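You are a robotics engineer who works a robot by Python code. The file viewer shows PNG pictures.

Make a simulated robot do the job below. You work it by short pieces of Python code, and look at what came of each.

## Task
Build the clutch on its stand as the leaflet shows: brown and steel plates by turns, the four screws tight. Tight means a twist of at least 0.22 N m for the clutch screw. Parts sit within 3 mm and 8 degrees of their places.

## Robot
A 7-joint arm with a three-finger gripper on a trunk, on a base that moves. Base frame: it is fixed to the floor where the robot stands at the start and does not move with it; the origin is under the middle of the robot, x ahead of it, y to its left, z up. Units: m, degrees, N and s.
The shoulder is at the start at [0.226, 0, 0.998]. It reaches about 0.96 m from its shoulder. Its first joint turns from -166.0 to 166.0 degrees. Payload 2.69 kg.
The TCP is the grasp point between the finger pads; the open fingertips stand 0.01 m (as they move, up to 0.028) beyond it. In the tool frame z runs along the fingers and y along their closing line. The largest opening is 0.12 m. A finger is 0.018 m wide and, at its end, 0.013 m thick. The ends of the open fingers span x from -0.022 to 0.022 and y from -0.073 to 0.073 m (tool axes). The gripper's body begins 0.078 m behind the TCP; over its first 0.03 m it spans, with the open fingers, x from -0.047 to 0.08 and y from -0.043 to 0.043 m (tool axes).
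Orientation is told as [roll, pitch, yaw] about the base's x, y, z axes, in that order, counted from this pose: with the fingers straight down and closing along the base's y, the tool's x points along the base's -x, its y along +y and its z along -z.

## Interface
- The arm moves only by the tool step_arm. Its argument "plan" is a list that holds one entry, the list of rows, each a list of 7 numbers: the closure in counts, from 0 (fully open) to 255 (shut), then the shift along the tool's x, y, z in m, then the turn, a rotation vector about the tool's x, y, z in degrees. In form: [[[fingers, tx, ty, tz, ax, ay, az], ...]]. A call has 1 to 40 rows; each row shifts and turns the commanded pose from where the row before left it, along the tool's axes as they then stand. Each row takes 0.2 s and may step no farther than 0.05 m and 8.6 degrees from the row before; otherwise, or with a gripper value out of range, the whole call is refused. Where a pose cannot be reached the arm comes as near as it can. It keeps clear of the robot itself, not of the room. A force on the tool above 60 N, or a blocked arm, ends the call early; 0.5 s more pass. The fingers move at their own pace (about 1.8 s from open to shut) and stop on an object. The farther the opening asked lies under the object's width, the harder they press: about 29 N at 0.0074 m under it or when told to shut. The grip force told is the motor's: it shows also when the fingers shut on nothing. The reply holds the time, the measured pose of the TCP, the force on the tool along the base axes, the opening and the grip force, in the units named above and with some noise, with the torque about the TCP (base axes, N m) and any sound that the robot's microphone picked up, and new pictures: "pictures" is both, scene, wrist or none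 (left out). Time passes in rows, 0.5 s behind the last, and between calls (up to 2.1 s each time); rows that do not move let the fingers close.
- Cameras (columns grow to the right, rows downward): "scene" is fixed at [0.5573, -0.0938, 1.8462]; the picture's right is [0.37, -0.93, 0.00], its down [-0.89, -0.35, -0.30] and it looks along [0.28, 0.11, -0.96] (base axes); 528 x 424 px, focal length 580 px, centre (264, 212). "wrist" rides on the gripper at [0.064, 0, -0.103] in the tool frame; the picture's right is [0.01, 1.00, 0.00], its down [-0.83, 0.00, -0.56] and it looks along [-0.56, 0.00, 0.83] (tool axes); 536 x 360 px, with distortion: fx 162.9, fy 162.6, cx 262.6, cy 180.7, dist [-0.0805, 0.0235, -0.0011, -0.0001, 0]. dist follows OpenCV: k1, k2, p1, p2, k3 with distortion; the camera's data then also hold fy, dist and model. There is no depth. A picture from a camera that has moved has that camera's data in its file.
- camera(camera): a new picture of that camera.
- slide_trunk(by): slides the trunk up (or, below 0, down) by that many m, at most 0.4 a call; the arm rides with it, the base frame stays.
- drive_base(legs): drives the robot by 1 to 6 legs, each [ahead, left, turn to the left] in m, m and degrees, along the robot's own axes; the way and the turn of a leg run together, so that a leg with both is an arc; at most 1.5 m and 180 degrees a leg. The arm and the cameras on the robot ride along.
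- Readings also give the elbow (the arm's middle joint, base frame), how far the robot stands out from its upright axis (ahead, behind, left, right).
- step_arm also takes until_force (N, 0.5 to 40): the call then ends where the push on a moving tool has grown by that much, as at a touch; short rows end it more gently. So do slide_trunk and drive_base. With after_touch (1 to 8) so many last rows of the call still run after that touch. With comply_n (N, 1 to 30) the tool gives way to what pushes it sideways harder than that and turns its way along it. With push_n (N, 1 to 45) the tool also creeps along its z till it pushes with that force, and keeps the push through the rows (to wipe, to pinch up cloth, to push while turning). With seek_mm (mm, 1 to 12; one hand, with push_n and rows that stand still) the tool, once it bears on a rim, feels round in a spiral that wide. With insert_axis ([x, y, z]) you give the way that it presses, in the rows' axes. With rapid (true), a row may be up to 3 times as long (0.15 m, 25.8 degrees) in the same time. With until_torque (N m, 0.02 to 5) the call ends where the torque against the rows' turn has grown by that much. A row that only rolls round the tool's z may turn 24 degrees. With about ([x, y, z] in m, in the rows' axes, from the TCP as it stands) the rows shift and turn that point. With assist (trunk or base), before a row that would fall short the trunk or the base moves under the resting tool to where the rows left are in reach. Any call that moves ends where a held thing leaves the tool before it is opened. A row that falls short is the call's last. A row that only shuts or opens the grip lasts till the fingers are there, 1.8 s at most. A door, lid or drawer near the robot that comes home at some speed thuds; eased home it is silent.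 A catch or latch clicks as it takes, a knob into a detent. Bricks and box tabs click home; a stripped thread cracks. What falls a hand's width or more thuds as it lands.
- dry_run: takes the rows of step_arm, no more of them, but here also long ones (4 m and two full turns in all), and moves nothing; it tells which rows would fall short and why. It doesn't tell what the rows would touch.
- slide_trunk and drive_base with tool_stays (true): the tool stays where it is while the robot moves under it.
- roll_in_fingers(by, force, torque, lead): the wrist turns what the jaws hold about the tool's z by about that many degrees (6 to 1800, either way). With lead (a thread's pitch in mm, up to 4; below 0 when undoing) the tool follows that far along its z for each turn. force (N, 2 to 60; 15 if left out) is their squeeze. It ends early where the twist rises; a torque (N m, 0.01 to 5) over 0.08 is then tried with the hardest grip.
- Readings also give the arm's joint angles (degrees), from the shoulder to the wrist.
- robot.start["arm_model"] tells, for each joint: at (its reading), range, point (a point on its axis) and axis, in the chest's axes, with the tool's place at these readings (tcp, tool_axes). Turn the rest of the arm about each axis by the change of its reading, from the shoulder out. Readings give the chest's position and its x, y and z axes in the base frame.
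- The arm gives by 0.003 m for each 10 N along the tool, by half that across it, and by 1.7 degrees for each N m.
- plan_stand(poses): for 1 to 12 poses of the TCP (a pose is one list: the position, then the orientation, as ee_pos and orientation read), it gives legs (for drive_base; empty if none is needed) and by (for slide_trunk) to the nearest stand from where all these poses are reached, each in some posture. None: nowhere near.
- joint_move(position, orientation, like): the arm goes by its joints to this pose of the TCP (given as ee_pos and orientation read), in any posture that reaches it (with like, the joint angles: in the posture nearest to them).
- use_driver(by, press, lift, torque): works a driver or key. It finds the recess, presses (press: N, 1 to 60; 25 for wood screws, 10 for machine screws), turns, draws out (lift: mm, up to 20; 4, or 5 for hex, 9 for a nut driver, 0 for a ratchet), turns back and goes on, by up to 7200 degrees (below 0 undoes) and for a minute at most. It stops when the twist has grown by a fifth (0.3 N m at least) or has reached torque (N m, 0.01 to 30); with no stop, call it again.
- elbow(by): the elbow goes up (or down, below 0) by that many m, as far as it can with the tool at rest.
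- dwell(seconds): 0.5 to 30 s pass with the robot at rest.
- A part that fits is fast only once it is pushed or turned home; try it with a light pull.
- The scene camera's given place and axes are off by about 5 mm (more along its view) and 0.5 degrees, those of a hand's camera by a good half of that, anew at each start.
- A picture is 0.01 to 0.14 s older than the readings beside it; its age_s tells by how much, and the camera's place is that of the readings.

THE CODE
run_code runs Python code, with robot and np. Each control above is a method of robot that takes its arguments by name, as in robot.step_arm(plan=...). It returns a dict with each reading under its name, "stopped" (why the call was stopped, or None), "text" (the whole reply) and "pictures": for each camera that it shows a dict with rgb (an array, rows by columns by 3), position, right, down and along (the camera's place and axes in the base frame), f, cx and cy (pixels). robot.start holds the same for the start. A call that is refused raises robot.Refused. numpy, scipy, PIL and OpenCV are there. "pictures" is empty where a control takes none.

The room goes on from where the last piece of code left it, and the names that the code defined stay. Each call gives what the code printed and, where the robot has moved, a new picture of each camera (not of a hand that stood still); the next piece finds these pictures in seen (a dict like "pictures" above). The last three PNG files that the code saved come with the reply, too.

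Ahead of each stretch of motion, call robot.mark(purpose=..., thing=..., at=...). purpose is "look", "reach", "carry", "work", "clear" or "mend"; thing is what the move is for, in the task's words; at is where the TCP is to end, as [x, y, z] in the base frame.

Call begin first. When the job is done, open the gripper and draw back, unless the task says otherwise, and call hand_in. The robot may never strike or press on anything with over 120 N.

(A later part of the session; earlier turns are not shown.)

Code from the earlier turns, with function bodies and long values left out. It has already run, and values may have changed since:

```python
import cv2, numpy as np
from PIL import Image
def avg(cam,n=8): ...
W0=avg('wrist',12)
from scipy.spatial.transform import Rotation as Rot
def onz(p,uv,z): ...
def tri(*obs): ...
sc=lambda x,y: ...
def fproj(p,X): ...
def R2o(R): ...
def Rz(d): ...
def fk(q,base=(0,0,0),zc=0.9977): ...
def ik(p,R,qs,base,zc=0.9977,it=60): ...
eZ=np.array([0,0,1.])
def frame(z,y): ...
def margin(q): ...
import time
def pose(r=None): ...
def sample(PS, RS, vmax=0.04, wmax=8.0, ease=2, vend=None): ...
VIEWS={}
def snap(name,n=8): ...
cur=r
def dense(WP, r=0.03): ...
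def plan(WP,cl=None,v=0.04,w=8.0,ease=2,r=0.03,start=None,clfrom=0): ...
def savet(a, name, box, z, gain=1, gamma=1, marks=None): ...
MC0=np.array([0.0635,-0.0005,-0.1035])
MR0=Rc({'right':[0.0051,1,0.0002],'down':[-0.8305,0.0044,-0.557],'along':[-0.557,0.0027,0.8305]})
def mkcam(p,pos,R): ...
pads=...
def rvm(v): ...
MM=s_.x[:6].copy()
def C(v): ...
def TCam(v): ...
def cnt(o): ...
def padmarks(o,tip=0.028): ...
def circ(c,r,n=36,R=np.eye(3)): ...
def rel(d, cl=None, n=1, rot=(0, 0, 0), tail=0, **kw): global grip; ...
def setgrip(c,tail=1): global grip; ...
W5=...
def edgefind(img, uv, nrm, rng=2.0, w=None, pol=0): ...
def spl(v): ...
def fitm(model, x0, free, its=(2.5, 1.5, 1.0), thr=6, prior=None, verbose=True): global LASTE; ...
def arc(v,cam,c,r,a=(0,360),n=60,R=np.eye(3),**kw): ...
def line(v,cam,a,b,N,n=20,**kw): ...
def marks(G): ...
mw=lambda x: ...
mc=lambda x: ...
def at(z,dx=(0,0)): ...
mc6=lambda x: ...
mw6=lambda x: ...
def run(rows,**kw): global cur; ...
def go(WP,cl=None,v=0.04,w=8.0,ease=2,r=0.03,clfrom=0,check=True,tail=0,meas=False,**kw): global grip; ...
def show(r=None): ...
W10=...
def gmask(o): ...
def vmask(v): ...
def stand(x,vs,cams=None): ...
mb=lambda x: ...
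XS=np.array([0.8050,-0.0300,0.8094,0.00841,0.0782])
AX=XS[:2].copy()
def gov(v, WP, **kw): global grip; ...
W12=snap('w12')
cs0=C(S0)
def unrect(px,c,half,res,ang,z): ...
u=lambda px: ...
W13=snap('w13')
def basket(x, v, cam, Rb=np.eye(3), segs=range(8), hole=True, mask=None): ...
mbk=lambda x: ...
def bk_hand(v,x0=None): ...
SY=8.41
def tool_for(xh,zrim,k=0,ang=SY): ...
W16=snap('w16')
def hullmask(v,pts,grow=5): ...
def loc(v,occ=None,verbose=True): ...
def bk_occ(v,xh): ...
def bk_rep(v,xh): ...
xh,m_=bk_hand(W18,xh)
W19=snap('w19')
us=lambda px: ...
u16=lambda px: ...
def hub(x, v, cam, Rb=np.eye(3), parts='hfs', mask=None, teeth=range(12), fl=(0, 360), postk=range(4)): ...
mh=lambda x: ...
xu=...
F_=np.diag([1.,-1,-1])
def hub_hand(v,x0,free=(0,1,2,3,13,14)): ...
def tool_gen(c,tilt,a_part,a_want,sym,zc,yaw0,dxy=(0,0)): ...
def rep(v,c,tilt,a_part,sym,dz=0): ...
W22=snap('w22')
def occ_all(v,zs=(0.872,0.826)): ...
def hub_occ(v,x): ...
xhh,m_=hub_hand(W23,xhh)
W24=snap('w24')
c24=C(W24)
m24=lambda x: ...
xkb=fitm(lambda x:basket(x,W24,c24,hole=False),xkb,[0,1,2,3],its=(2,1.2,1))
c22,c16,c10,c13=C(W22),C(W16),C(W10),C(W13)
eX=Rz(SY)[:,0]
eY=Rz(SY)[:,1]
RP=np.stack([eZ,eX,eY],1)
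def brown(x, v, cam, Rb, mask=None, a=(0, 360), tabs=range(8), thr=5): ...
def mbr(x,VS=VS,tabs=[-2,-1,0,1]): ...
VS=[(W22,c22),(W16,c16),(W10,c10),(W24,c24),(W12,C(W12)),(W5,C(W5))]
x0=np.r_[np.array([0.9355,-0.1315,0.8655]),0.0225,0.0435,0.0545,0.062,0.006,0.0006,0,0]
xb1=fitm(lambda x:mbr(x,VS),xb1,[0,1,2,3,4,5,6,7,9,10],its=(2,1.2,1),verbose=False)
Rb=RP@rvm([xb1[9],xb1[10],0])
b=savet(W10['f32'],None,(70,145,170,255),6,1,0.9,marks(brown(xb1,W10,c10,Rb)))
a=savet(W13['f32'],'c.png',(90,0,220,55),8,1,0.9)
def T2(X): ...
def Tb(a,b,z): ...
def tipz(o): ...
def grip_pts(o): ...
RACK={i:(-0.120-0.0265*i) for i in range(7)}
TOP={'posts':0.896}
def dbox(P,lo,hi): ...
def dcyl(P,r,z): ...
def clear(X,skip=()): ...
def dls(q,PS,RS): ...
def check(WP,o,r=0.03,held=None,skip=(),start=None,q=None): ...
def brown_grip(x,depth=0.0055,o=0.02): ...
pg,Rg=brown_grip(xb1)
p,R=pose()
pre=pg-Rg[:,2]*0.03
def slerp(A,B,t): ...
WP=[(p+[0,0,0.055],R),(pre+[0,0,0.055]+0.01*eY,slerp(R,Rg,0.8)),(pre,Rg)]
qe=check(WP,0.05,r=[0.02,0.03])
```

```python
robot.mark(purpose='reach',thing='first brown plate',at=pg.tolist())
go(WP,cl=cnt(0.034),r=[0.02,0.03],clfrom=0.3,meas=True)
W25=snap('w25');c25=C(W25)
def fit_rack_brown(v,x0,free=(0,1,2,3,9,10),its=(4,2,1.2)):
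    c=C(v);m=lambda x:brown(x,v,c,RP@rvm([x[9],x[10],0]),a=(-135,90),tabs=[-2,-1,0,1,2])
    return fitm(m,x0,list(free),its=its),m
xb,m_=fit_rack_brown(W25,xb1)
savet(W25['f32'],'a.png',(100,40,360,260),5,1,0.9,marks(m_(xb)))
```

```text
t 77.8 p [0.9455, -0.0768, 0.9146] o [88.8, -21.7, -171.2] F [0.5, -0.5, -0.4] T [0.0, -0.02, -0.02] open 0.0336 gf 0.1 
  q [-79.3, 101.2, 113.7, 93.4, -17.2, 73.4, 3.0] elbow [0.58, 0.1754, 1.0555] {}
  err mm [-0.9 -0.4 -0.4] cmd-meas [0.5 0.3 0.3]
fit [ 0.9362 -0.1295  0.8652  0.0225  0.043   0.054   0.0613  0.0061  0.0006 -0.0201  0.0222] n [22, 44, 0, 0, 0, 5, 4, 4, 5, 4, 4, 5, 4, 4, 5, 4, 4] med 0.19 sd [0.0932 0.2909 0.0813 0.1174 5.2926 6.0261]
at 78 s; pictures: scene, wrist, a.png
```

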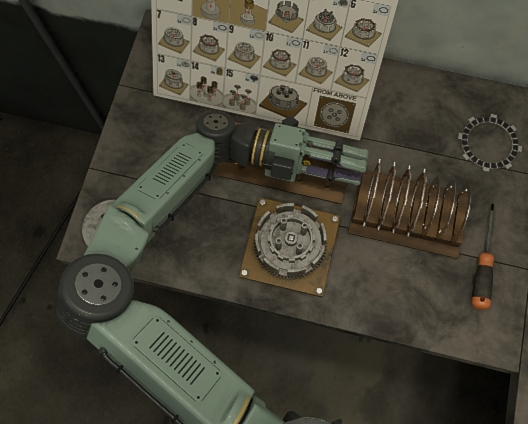

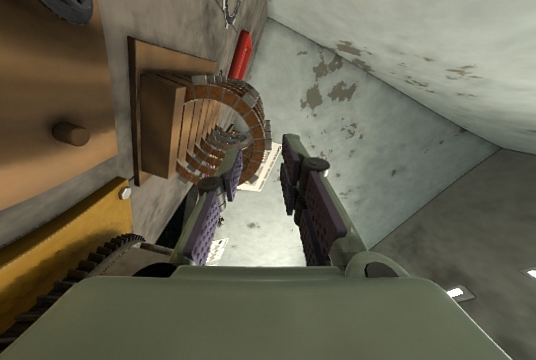

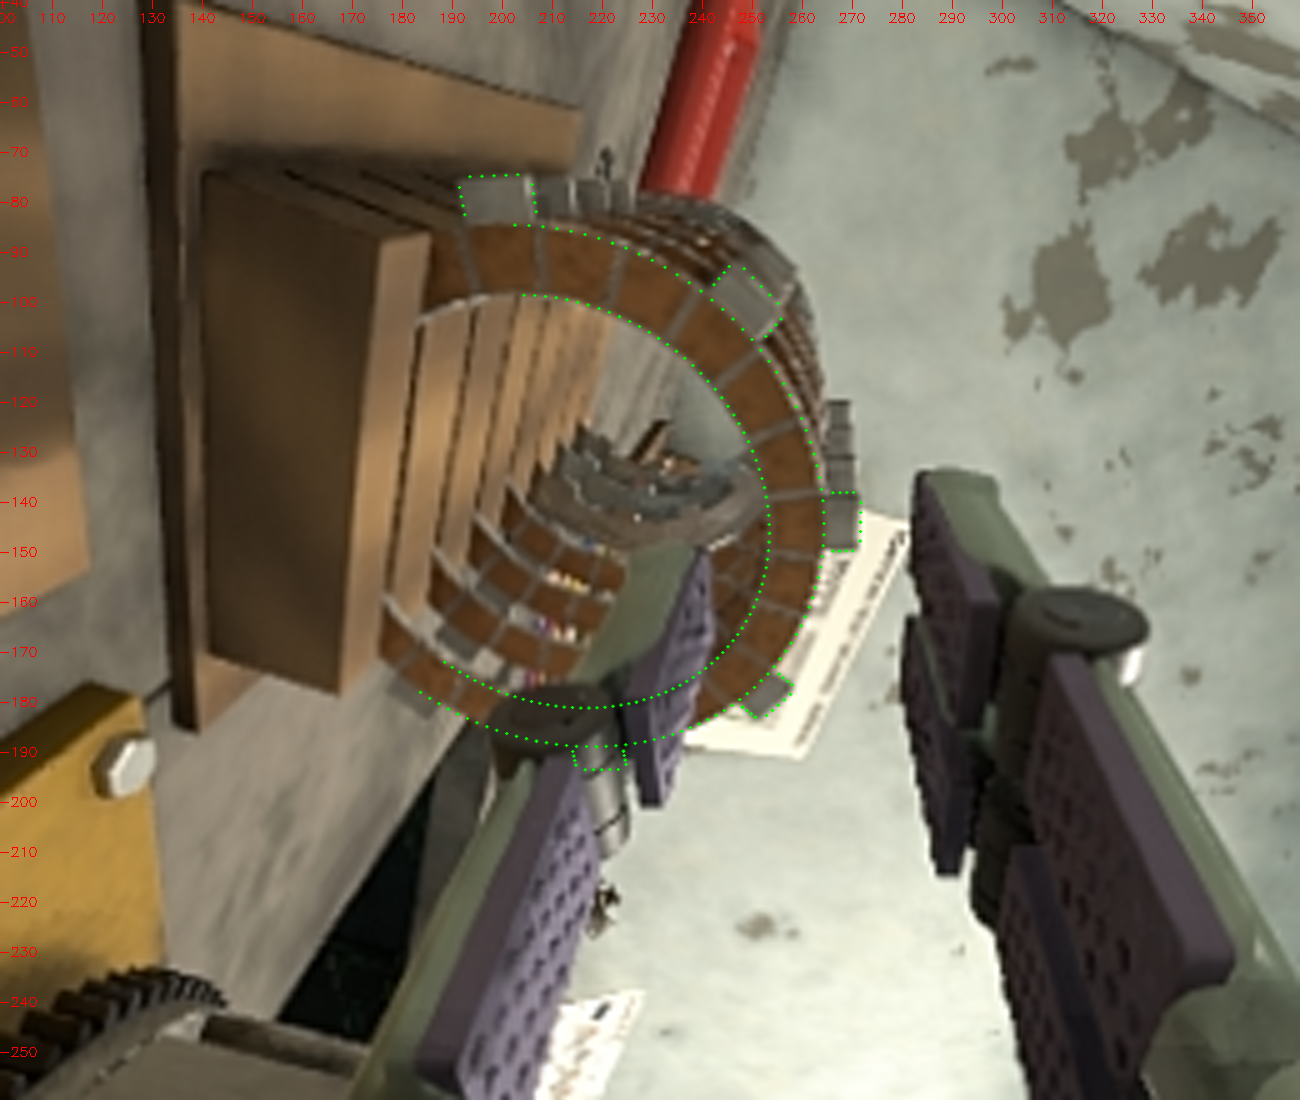

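```python
xbb,m_=fit_rack_brown(W25,np.r_[xb[:9],0,0.012],free=(0,1,2,3),its=(2,1.2))
p,R=W25['ee']
for x in(xb1,xb,xbb): print(R.T@(brown_grip(x)[0]-p)*1e3)
xm_=np.r_[(xb[:4]+xbb[:4])/2,xb[4:9],-0.005,0.014]
pg,Rg=brown_grip(xm_);print(R.T@(pg-p)*1e3)
gov(W25,[(pg-0.015*Rg[:,2],Rg),(pg,Rg)],vel=0.009,ease=1,r=0.004)
W26=snap('w26');xb,m_=fit_rack_brown(W26,xm_,free=(0,1,2,3));p,R=W26['ee'];print('still to go',R.T@(brown_grip(xb)[0]-p)*1e3)
savet(W26['f32'],'a.png',(130,60,330,230),6,1,0.9,marks(m_(xb)))
S1=avg('scene',6);savet(S1['f32'],'b.png',(330,140,410,220),11,1.3,0.9)
```

```text
fit [ 0.9364 -0.1297  0.8653  0.0225  0.043   0.054   0.0613  0.0061  0.0006  0.      0.012 ] n [23, 44, 0, 0, 0, 5, 4, 4, 5, 3, 4, 5, 4, 4, 5, 4, 4] med 0.21 sd [0.0777 0.2846 0.0842 0.1001]
[ 0.6023  0.9282 29.7535]
[ 3.3476  0.4567 29.7937]
[ 3.1264  0.153  29.1405]
[ 3.1615  0.1998 29.2192]
t 79.1 p [0.9517, -0.1046, 0.9125] o [89.2, -22.5, -171.4] F [-0.6, 0.8, -0.2] T [0.0, -0.01, -0.04] open 0.0336 gf 0.0 
  q [-77.6, 100.5, 113.1, 95.6, -17.6, 69.5, 2.5] elbow [0.5901, 0.1712, 1.0557] {}
fit [ 0.9347 -0.129   0.8657  0.0224  0.043   0.054   0.0613  0.0061  0.0006 -0.005   0.014 ] n [22, 45, 0, 0, 0, 5, 4, 4, 5, 4, 4, 5, 4, 4, 5, 4, 4] med 0.25 sd [0.0728 0.222  0.0844 0.0968]
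still to go [-1.0297  0.6665 -0.0805]
at 79 s; pictures: scene, wrist, a.png, b.png
```

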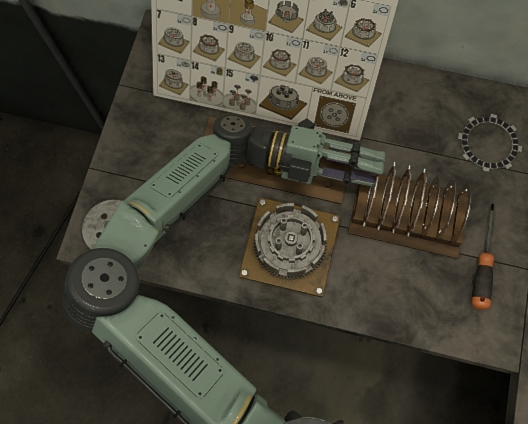

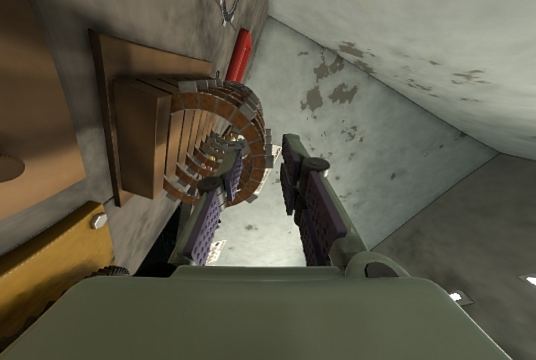

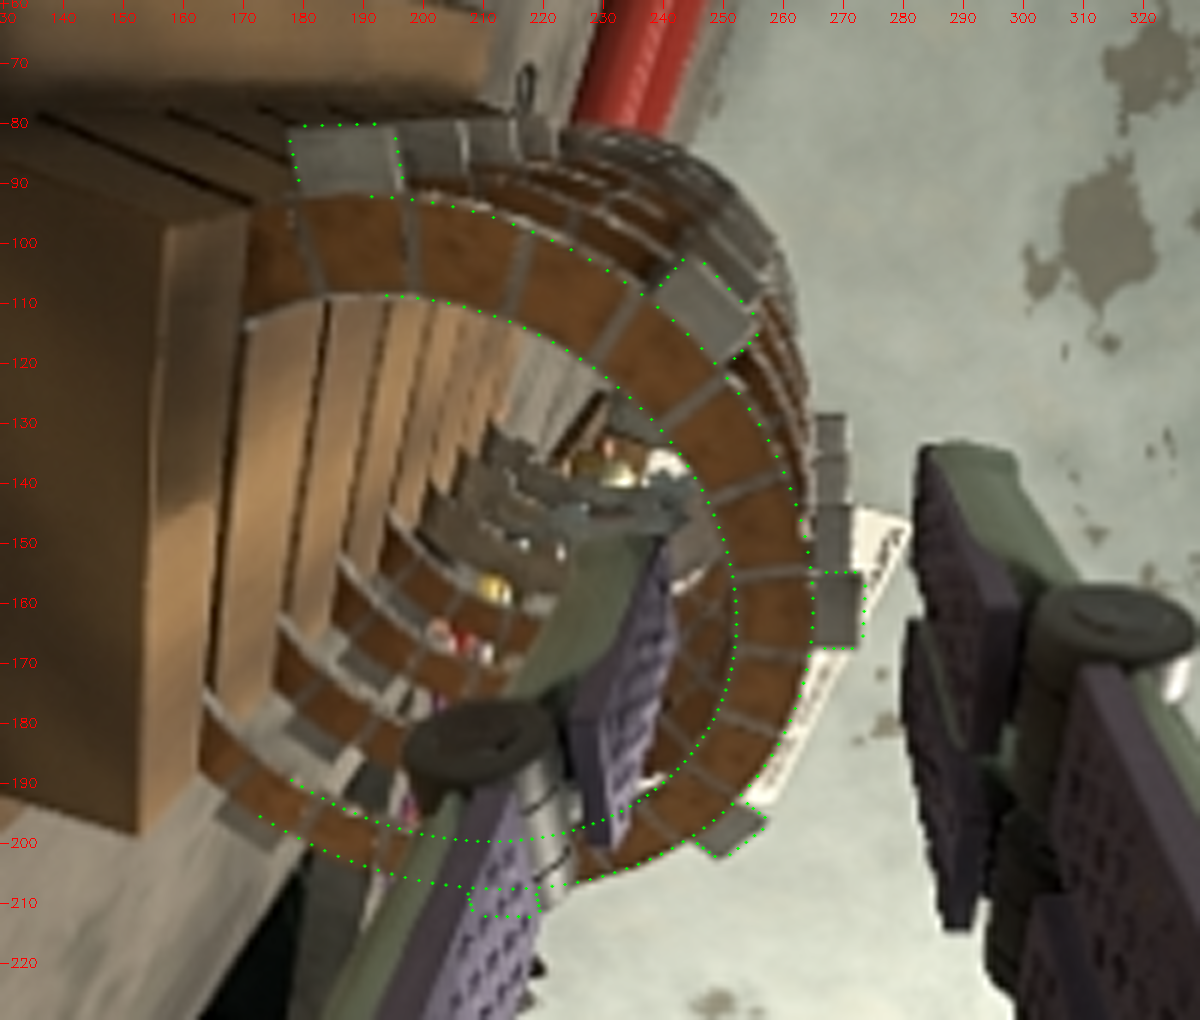

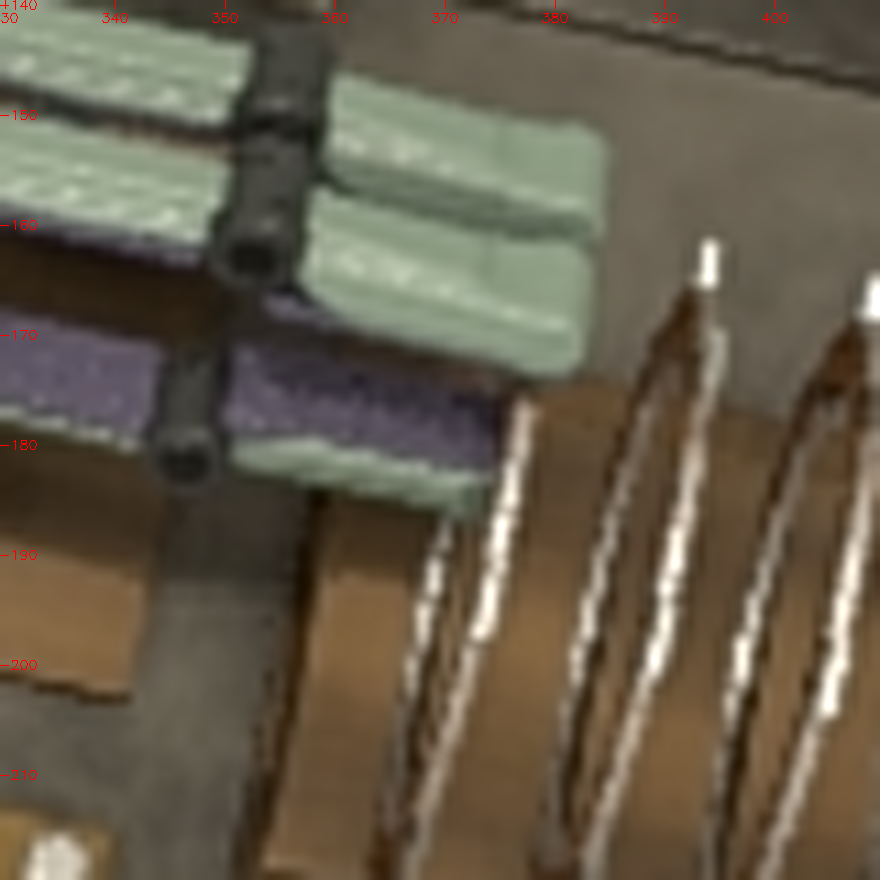

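```python
grip=cnt(0.026);run([[grip,-0.001,0.001,0,0,0,0],[cnt(0.014),0,0,0,0,0,0]]);grip=cnt(0.014);show()
def fit_hand_brown(v,x0=None,its=(4,2,1.2),tabs=(-1,0,1,2,3,4),free=(0,1,2,3,9,10)):
    T=TCam(v)
    if x0 is None: x0=np.r_[0,-0.0514,0.0225,0,0.043,0.054,0.0613,0.0061,0.0006,0,0]
    m=lambda x:brown(x,v,T,rvm([x[9],x[10],0])@F_,tabs=tabs)
    x=fitm(m,x0,list(free),its=its);print('  tilt deg',np.degrees(x[9:11]).round(2));return x,m
if cur['gripper_force']>5 and cur['opening']>0.016:
    robot.mark(purpose='carry',thing='first brown plate',at=[0.8125,-0.081,0.901])
    p,R=pose();go([(p+[0,0,0.05],R)],v=0.012,ease=1,meas=True)
    W27=snap('w27');xp,m_=fit_hand_brown(W27)
    savet(W27['f32'],'a.png',(100,60,330,230),6,1,0.9,marks(m_(xp)))
```

```text
t 80.1 p [0.9528, -0.1038, 0.9136] o [89.7, -22.3, -171.5] F [-0.9, 0.6, 2.0] T [0.02, 0.05, 0.0] open 0.0187 gf 13.8 
  q [-77.9, 100.3, 112.9, 95.7, -17.7, 69.6, 2.6] elbow [0.5863, 0.1723, 1.0539] {}
t 81.7 p [0.9517, -0.1048, 0.9629] o [89.7, -22.3, -171.5] F [-0.4, -0.4, 0.1] T [0.01, 0.03, -0.04] open 0.0187 gf 14.0 
  q [-79.1, 105.1, 109.5, 97.0, -21.0, 70.2, -0.6] elbow [0.5809, 0.1666, 1.0856] {}
  err mm [-1.1 -1.  -0.7] cmd-meas [ 1.  -0.3  1.3]
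fit [ 0.0003 -0.0521  0.0225  0.      0.043   0.054   0.0613  0.0061  0.0006  0.003  -0.0123] n [34, 36, 5, 4, 4, 5, 4, 3, 3, 4, 3, 5, 3, 4, 5, 4, 4, 0, 0, 0] med 0.25 sd [0.0773 0.0801 0.2021 0.0732 4.1228 3.3704]
  tilt deg [ 0.17 -0.71]
at 82 s; pictures: scene, wrist, a.png
```

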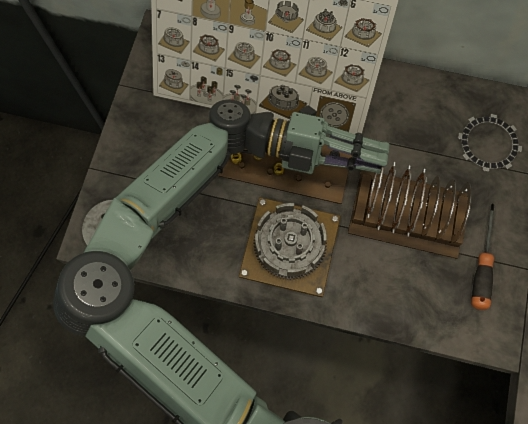

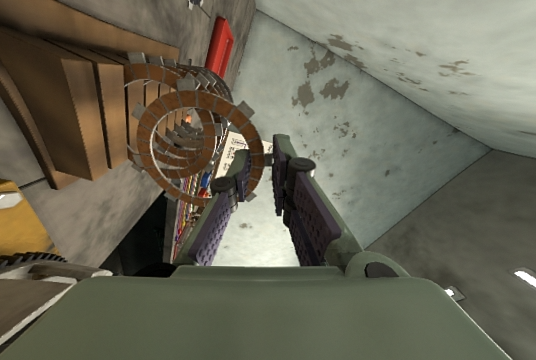

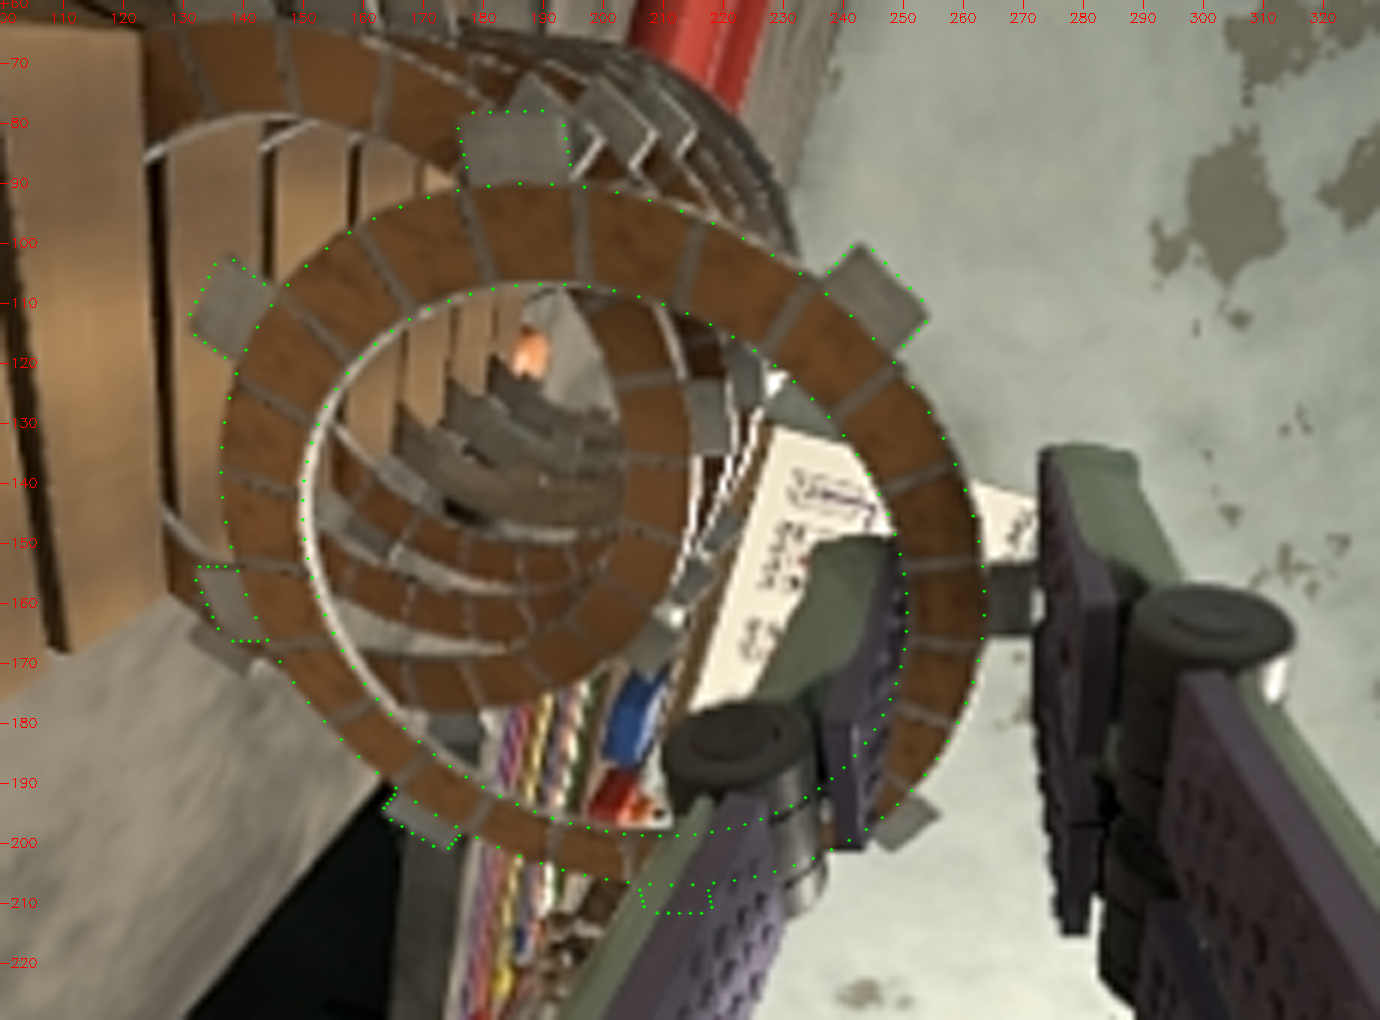

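```python
RACK.pop(0)
BA=8.9;TGT=np.array([0.0002,0.0003])
def held_brown(x):
    Rb=rvm([x[9],x[10],0])@F_;return np.vstack([circ(x[:3]-Rb[:,2]*0.003,0.0615,24,Rb),circ(x[:3]-Rb[:,2]*0.003,0.0425,16,Rb)])
pt,Rt=tool_gen(xp[:3],(0,0),xp[3]*1000,BA,45,0.908,189,TGT);print(pt,R2o(Rt))
p,R=pose()
WP=[(p+[0,0,0.025]+0.012*eY-0.02*eX,slerp(R,Rt,0.25)),(pt+[0,0,0.045]+0.02*eX,slerp(R,Rt,0.85)),(pt+[0,0,0.018],Rt),(pt,Rt)]
check(WP,0.019,r=[0.03,0.03,0.01],held=held_brown(xp));print(robot.dry_run(plan=[plan(WP,r=[0.03,0.03,0.01])])['text'])
```

```text
[ 0.8129 -0.0812  0.9305] [   0.        0.     -171.1091]
{('hand', 'pl1'): (29, 0.0), ('held', 'block'): (10, 0.0), ('held', 'pl1'): (29, 0.0), ('held', 'basket'): (11, 0.36), ('held', 'posts'): (0, 0.48), ('hand', 'posts'): (7, 0.96)}
q end [-89. 124.  76. 127.  55.  80. -48.] min margin 0 elbow z min 1.096
every row is in reach
at 82 s; pictures: scene, wrist
```

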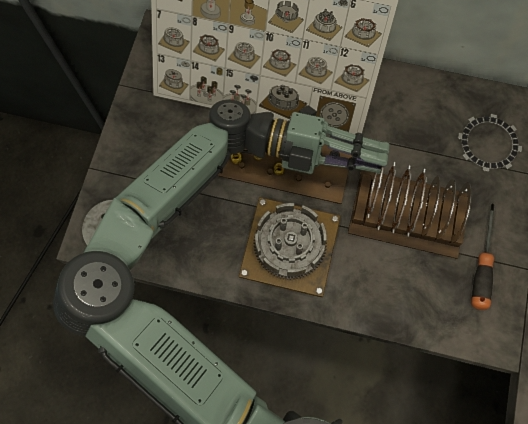

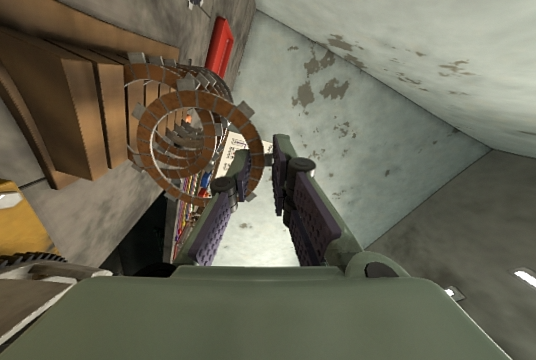

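```python
def brown_carry(p,R,pt,Rt):
    t=T2(p)[0]
    return [(Tb(t[0]-0.005,t[1]*0.75+0.25*-0.05,0.995),slerp(R,Rt,0.3)),(Tb(0.055,-0.06,0.995),slerp(R,Rt,0.8)),(pt+[0,0,0.025],Rt),(pt,Rt)]
WP=brown_carry(p,R,pt,Rt)
check(WP,0.019,r=[0.03,0.03,0.012],held=held_brown(xp));print(robot.dry_run(plan=[plan(WP,r=[0.03,0.03,0.012])])['text'])
```

```text
{('hand', 'pl1'): (30, 0.0), ('held', 'block'): (10, 0.0), ('held', 'pl1'): (29, 0.0), ('held', 'basket'): (29, 0.35), ('held', 'posts'): (11, 0.96), ('hand', 'posts'): (7, 0.96)}
q end [-89. 124.  76. 127.  55.  80. -48.] min margin 0 elbow z min 1.096
every row is in reach
at 82 s; pictures: scene, wrist
```

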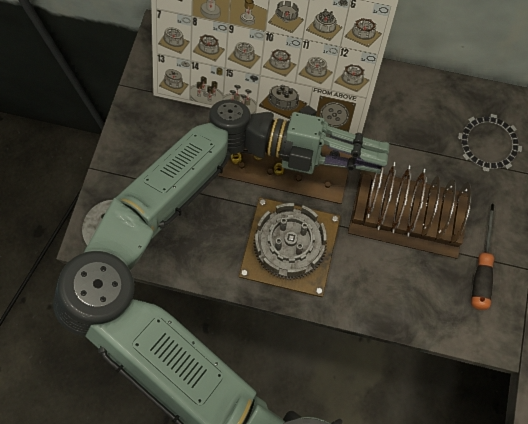

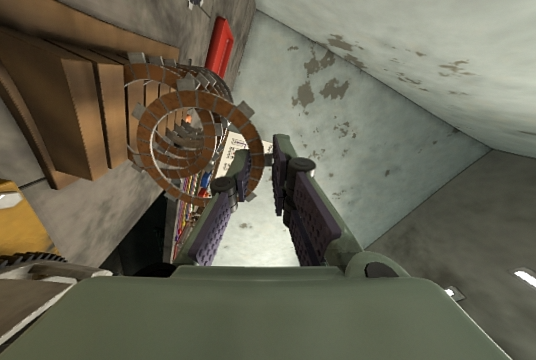

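```python
go(WP,r=[0.03,0.03,0.012],w=7,meas=True)
W28=snap('w28');xp,m_=fit_hand_brown(W28,xp)
def plate_occ(v,x,r=0.062): return [fproj(TCam(v),circ(x[:3],r))]
loc(W28,occ_all(W28)+plate_occ(W28,xp));rep(W28,xp[:3],xp[9:11],xp[3]*1000,45)
savet(W28['f32'],'a.png',(100,20,350,230),5.5,1,0.9,marks(m_(xp))+marks(stand(XS,[W28])))
```

```text
t 86.5 p [0.8122, -0.0805, 0.9296] o [-0.1, -0.3, -171.5] F [0.2, 0.2, 0.2] T [-0.06, 0.05, 0.01] open 0.0187 gf 14.2 
  q [-83.7, 109.0, 69.9, 127.2, 62.6, 93.9, -56.2] elbow [0.5515, 0.1633, 1.1258] {}
  err mm [-0.7  0.7 -0.9] cmd-meas [ 1.1 -0.3  2.1]
fit [ 0.0004 -0.0521  0.0221  0.0001  0.043   0.054   0.0613  0.0061  0.0006 -0.0025 -0.0144] n [52, 61, 5, 4, 4, 0, 4, 4, 5, 4, 4, 5, 4, 4, 5, 4, 4, 0, 0, 0] med 0.32 sd [0.0654 0.0811 0.2332 0.0873 4.2172 3.4003]
  tilt deg [-0.14 -0.83]
loc d mm [1.13 0.32 2.69] dyaw -0.04 n [40, 1, 0, 18]
part z 0.9103 off mm [0.97 1.45] axis [0.0193 0.0036 0.9998] angle 8.52
at 87 s; pictures: scene, wrist, a.png
```

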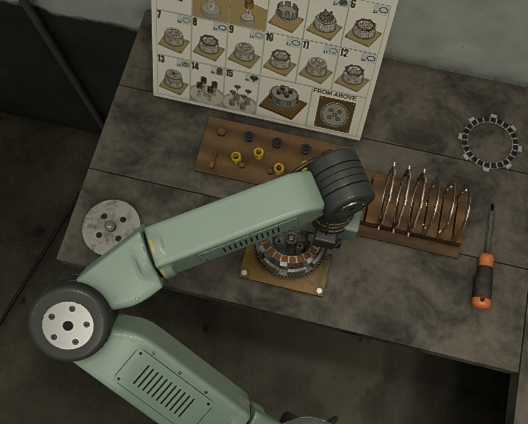

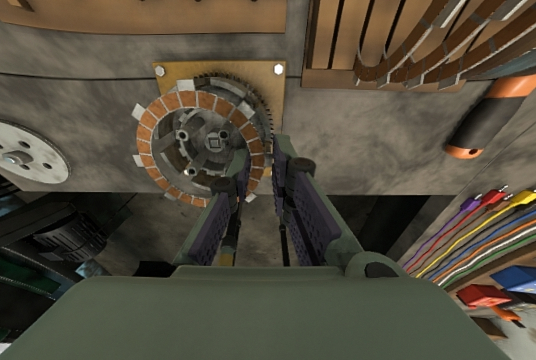

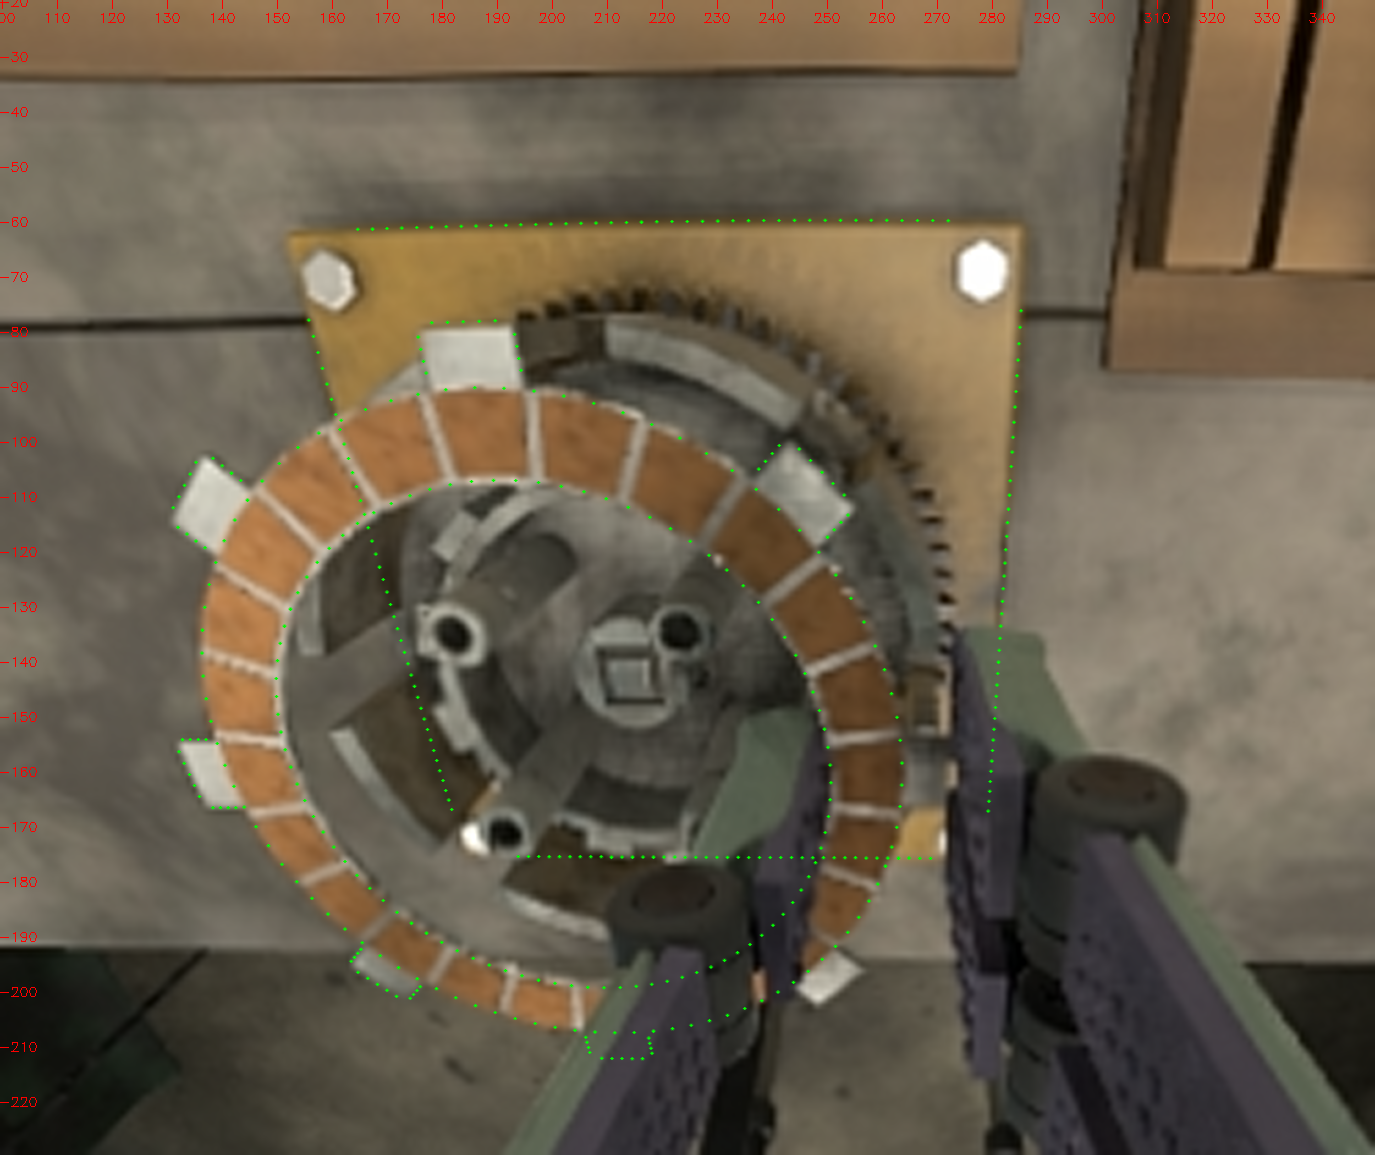

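```python
def polymask(v,pts,grow=5):
    m=np.ones(v['f32'].shape[:2],np.uint8)
    for P_ in pts: cv2.fillPoly(m,[np.clip(P_,-2000,2000).round().astype(np.int32)],0)
    return cv2.erode(m,np.ones((grow,grow),np.uint8))>0
def ring_occ(v,x,ri=0.0415,ro=0.0545,tabs=True):
    Rb=rvm([x[9],x[10],0])@F_@Rz(x[3]*1000);T=TCam(v);a=circ(x[:3],ro,48,Rb);b=circ(x[:3]-Rb[:,2]*0.003,ri,48,Rb)
    out=[fproj(T,np.vstack([a,a[:1],b[:1],b[::-1]]))]
    if tabs:
        for k in range(8): out.append(fproj(T,x[:3]+np.array([[0.052,-0.0063,0],[0.0617,-0.0063,0],[0.0617,0.0063,0],[0.052,0.0063,0]])@(Rb@Rz(45*k)).T))
    return out
def camd(v,d,m=None):
    m=MM if m is None else m;p,R=v['ee0'] if 'ee0' in v else v['ee'];p=p+d[:3];R=rvm(d[3:6])@R
    return mkcam(v,p+R@(MC0+m[:3]),R@MR0@rvm(m[3:]))
CV={'w5':None,'w6':None,'w8':None,'w10':None,'w12':None,'w16':bk_occ(W16,xh),'w19':bk_occ(W19,xh),'w22':occ_all(W22)+hub_occ(W22,xhh),'w24':occ_all(W24),'w28':occ_all(W28)}
MK={k:vmask(VIEWS[k])&(True if o is None else hullmask(VIEWS[k],o)) for k,o in CV.items()}
M28=vmask(W28)&polymask(W28,ring_occ(W28,xp),3);MK['w28']&=M28
ks=list(CV)
def mall(x):
    m=x[:6];st=x[6:11];hb=np.r_[st[:2],x[11],x[12],xu[4:]];G=[]
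    for i,k in enumerate(ks):
        v=VIEWS[k];cam=camd(v,x[13+6*i:19+6*i],m);g=stand(st,[v],[cam])
        for e in g:e['mask']=MK[k]
        G+=g
        if k=='w24': G+=hub(hb,v,cam,parts='hsd',fl=(SY+225-75,SY+225+75),teeth=[4,5,6,7,8])
        if k=='w28': G+=hub(hb,v,cam,parts='h',mask=M28)
    return G
sig=np.r_[[0.0005]*3,[0.002]*3]
def pri(x):
    T=mkcam(W0,MC0+x[:3],MR0@rvm(x[3:6]))
    pe=np.ravel([fproj(T,[xx,sg*(o/2+0.0009+b*0.0015),(0.0093 if o>0.1 else 0.028)-b*0.048])[0]-uv for o,sg,xx,b,uv in pads])*0.5
    return np.r_[np.ravel(x[13:].reshape(-1,6)/sig)*0.3,x[:3]/0.002*0.3,x[3:6]/0.005*0.3,pe]
x0=np.r_[MM,XS,0.8958,0.0532,np.zeros(6*len(ks))]
t=time.time();xa=fitm(mall,x0,range(len(x0)),its=(2.5,1.2),prior=pri,verbose=False);print(time.time()-t)
print('mount',xa[:3]*1e3,np.degrees(xa[3:6]),'was',MM[:3]*1e3,np.degrees(MM[3:]));print('stand',xa[6:13]*1e3)
for i,k in enumerate(ks): d=xa[13+6*i:19+6*i];print(k,d[:3]*1e3,np.degrees(d[3:]))
```

```text
19.249923706054688
mount [-0.5861  1.8276  1.2598] [ 0.0606 -0.2273  0.0436] was [-0.3585  1.4299  1.3965] [-0.1083 -0.0667  0.084 ]
stand [804.8503 -30.2903 808.6765   8.3689  78.3539 896.052   53.3333]
w5 [-0.7311 -0.4876  0.2192] [-0.0275  0.065   0.021 ]
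w6 [ 0.1213  0.5958 -0.2445] [ 0.0074 -0.0092  0.018 ]
w8 [ 0.126   0.2638 -0.8076] [-0.0177 -0.0137 -0.1109]
w10 [ 0.2924 -0.0613 -0.1864] [ 0.0017 -0.0076  0.0009]
w12 [-0.1851 -0.0303 -0.1136] [0.0033 0.0031 0.0745]
w16 [0.1912 0.2558 0.7834] [ 0.0062 -0.0132 -0.0155]
w19 [-0.4149  1.2518  0.1938] [ 0.0022  0.0083 -0.1633]
w22 [ 0.265  -1.442   0.3959] [-0.0002 -0.0291  0.0339]
w24 [-1.3266 -0.0848 -0.4606] [ 0.1008 -0.0177  0.0357]
w28 [-0.0182 -0.4793  1.9647] [ 0.0162 -0.3267 -0.0194]
at 87 s; pictures: none, as the robot has not moved
```

```python
MM=xa[:6].copy();XS=xa[6:11].copy();AX=XS[:2].copy();SY=XS[3]*1000
HB=np.r_[AX,xa[11],xa[12],xu[4:]]
def setd(v,d):
    v.setdefault('ee0',v['ee']);p,R=v['ee0'];v['ee']=(p+d[:3],rvm(d[3:6])@R)
for i,k in enumerate(ks): setd(VIEWS[k],xa[13+6*i:19+6*i])
c24=C(W24);BK=fitm(lambda x:basket(x,W24,c24,hole=False),xkb,[0,1,2,3],its=(2,1.2,1),verbose=False);print('basket',BK[:4]*1e3)
def postmask(v,cam):
    return hullmask(v,[fproj(cam,np.vstack([circ(np.r_[c_[:2],z],0.0055,12) for z in(0.868,0.896)])) for c_ in circ(np.r_[AX,0],0.026,4,Rz(HB[3]*1000))],3)
def loc2(v,occ=(),use='sp',verbose=True,extra=None):
    v.setdefault('ee0',v['ee']);cam0=camd(v,np.zeros(6))
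    m0=vmask(v)&(polymask(v,occ,3) if len(occ) else True)
    ms=m0&hullmask(v,[fproj(cam0,np.vstack([circ(at(0.872),0.063),circ(at(0.826),0.069)]))])
    mp=m0&postmask(v,cam0)
    def model(d):
        cam=camd(v,d);G=[]
        if 's' in use:
            G=stand(XS,[v],[cam])
            for g in G:g['mask']=ms
        if 'p' in use: G+=hub(HB,v,cam,parts='h',mask=m0)*2
        if 'b' in use: G+=basket(BK,v,cam,hole=False,mask=mp)
        if 'd' in use: G+=hub(HB,v,cam,parts='s',mask=mp)
        if extra: G+=extra(cam)
        return G
    d=fitm(model,np.zeros(6),range(6),its=(3,1.5,1),verbose=False,prior=lambda d:d/np.r_[[0.001]*3,[0.0015]*3]*0.3)
    setd(v,d)
    if verbose: print('loc d mm',(d[:3]*1e3).round(2),'deg',np.degrees(d[3:]).round(2),'n',sum(int(e[2].sum()) for e in LASTE))
    return model(d)
xp,m_=fit_hand_brown(W28,xp,its=(1.5,1));G=loc2(W28,ring_occ(W28,xp));rep(W28,xp[:3],xp[9:11],xp[3]*1000,45)
TGT=(BK[:2]-AX)*0.4;BA=BK[3]*1000;print(TGT,BA)
pt,Rt=tool_gen(xp[:3],xp[9:11]*0.5,xp[3]*1000,BA,45,0.8717+0.0075,189,TGT);print(pt)
gov(W28,[(pt+[0,0,0.02],Rt),(pt,Rt)],vel=0.007,ease=1)
W29=snap('w29');xp,m_=fit_hand_brown(W29,xp,its=(1.5,1));G=loc2(W29,ring_occ(W29,xp));rep(W29,xp[:3],xp[9:11],xp[3]*1000,45);print(W29['ee'][0])
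a=savet(W29['f32'],'a.png',(115,55,300,225),7,1,0.9);savet(W29['f32'],'b.png',(115,55,300,225),7,1,0.9,marks(G)+marks(basket(BK,W29,C(W29),hole=False)))
```

```text
basket [804.5339 -29.2781 871.3009   8.8574]
fit [ 0.0006 -0.0521  0.022   0.      0.043   0.054   0.0613  0.0061  0.0006  0.0004 -0.0116] n [50, 61, 5, 4, 4, 0, 4, 4, 5, 4, 4, 5, 4, 4, 5, 4, 4, 0, 0, 0] med 0.31 sd [0.0643 0.0815 0.2341 0.0884 4.2473 3.4073]
  tilt deg [ 0.02 -0.67]
loc d mm [-0.12 -0.44  1.87] deg [ 0.   -0.38 -0.02] n 150
part z 0.9095 off mm [0.16 1.01] axis [0.0104 0.0003 0.9999] angle 8.5
[-0.0001  0.0004] 8.857403139659453
[ 0.812  -0.0815  0.9012]
t 88.0 p [0.8137, -0.0823, 0.9013] o [-0.1, 0.1, -171.0] F [0.3, 0.3, -0.6] T [0.04, 0.0, 0.01] open 0.0187 gf 13.5 
  q [-83.6, 107.6, 73.7, 129.6, 66.4, 91.0, -57.7] elbow [0.5528, 0.1683, 1.1162] {}
fit [ 0.0006 -0.052   0.022   0.0001  0.043   0.054   0.0613  0.0061  0.0006  0.0011 -0.0093] n [47, 61, 4, 4, 4, 0, 4, 4, 5, 4, 4, 5, 4, 4, 4, 3, 4, 0, 0, 0] med 0.33 sd [0.0615 0.069  0.1996 0.0837 3.9663 3.4808]
  tilt deg [ 0.06 -0.53]
loc d mm [-0.01  0.39  0.02] deg [-0.04 -0.15 -0.04] n 111
part z 0.8794 off mm [ 1.45 -0.15] axis [ 0.0053 -0.0009  1.    ] angle 9.03
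[ 0.8137 -0.0819  0.9013]
at 88 s; pictures: scene, wrist, a.png, b.png
```

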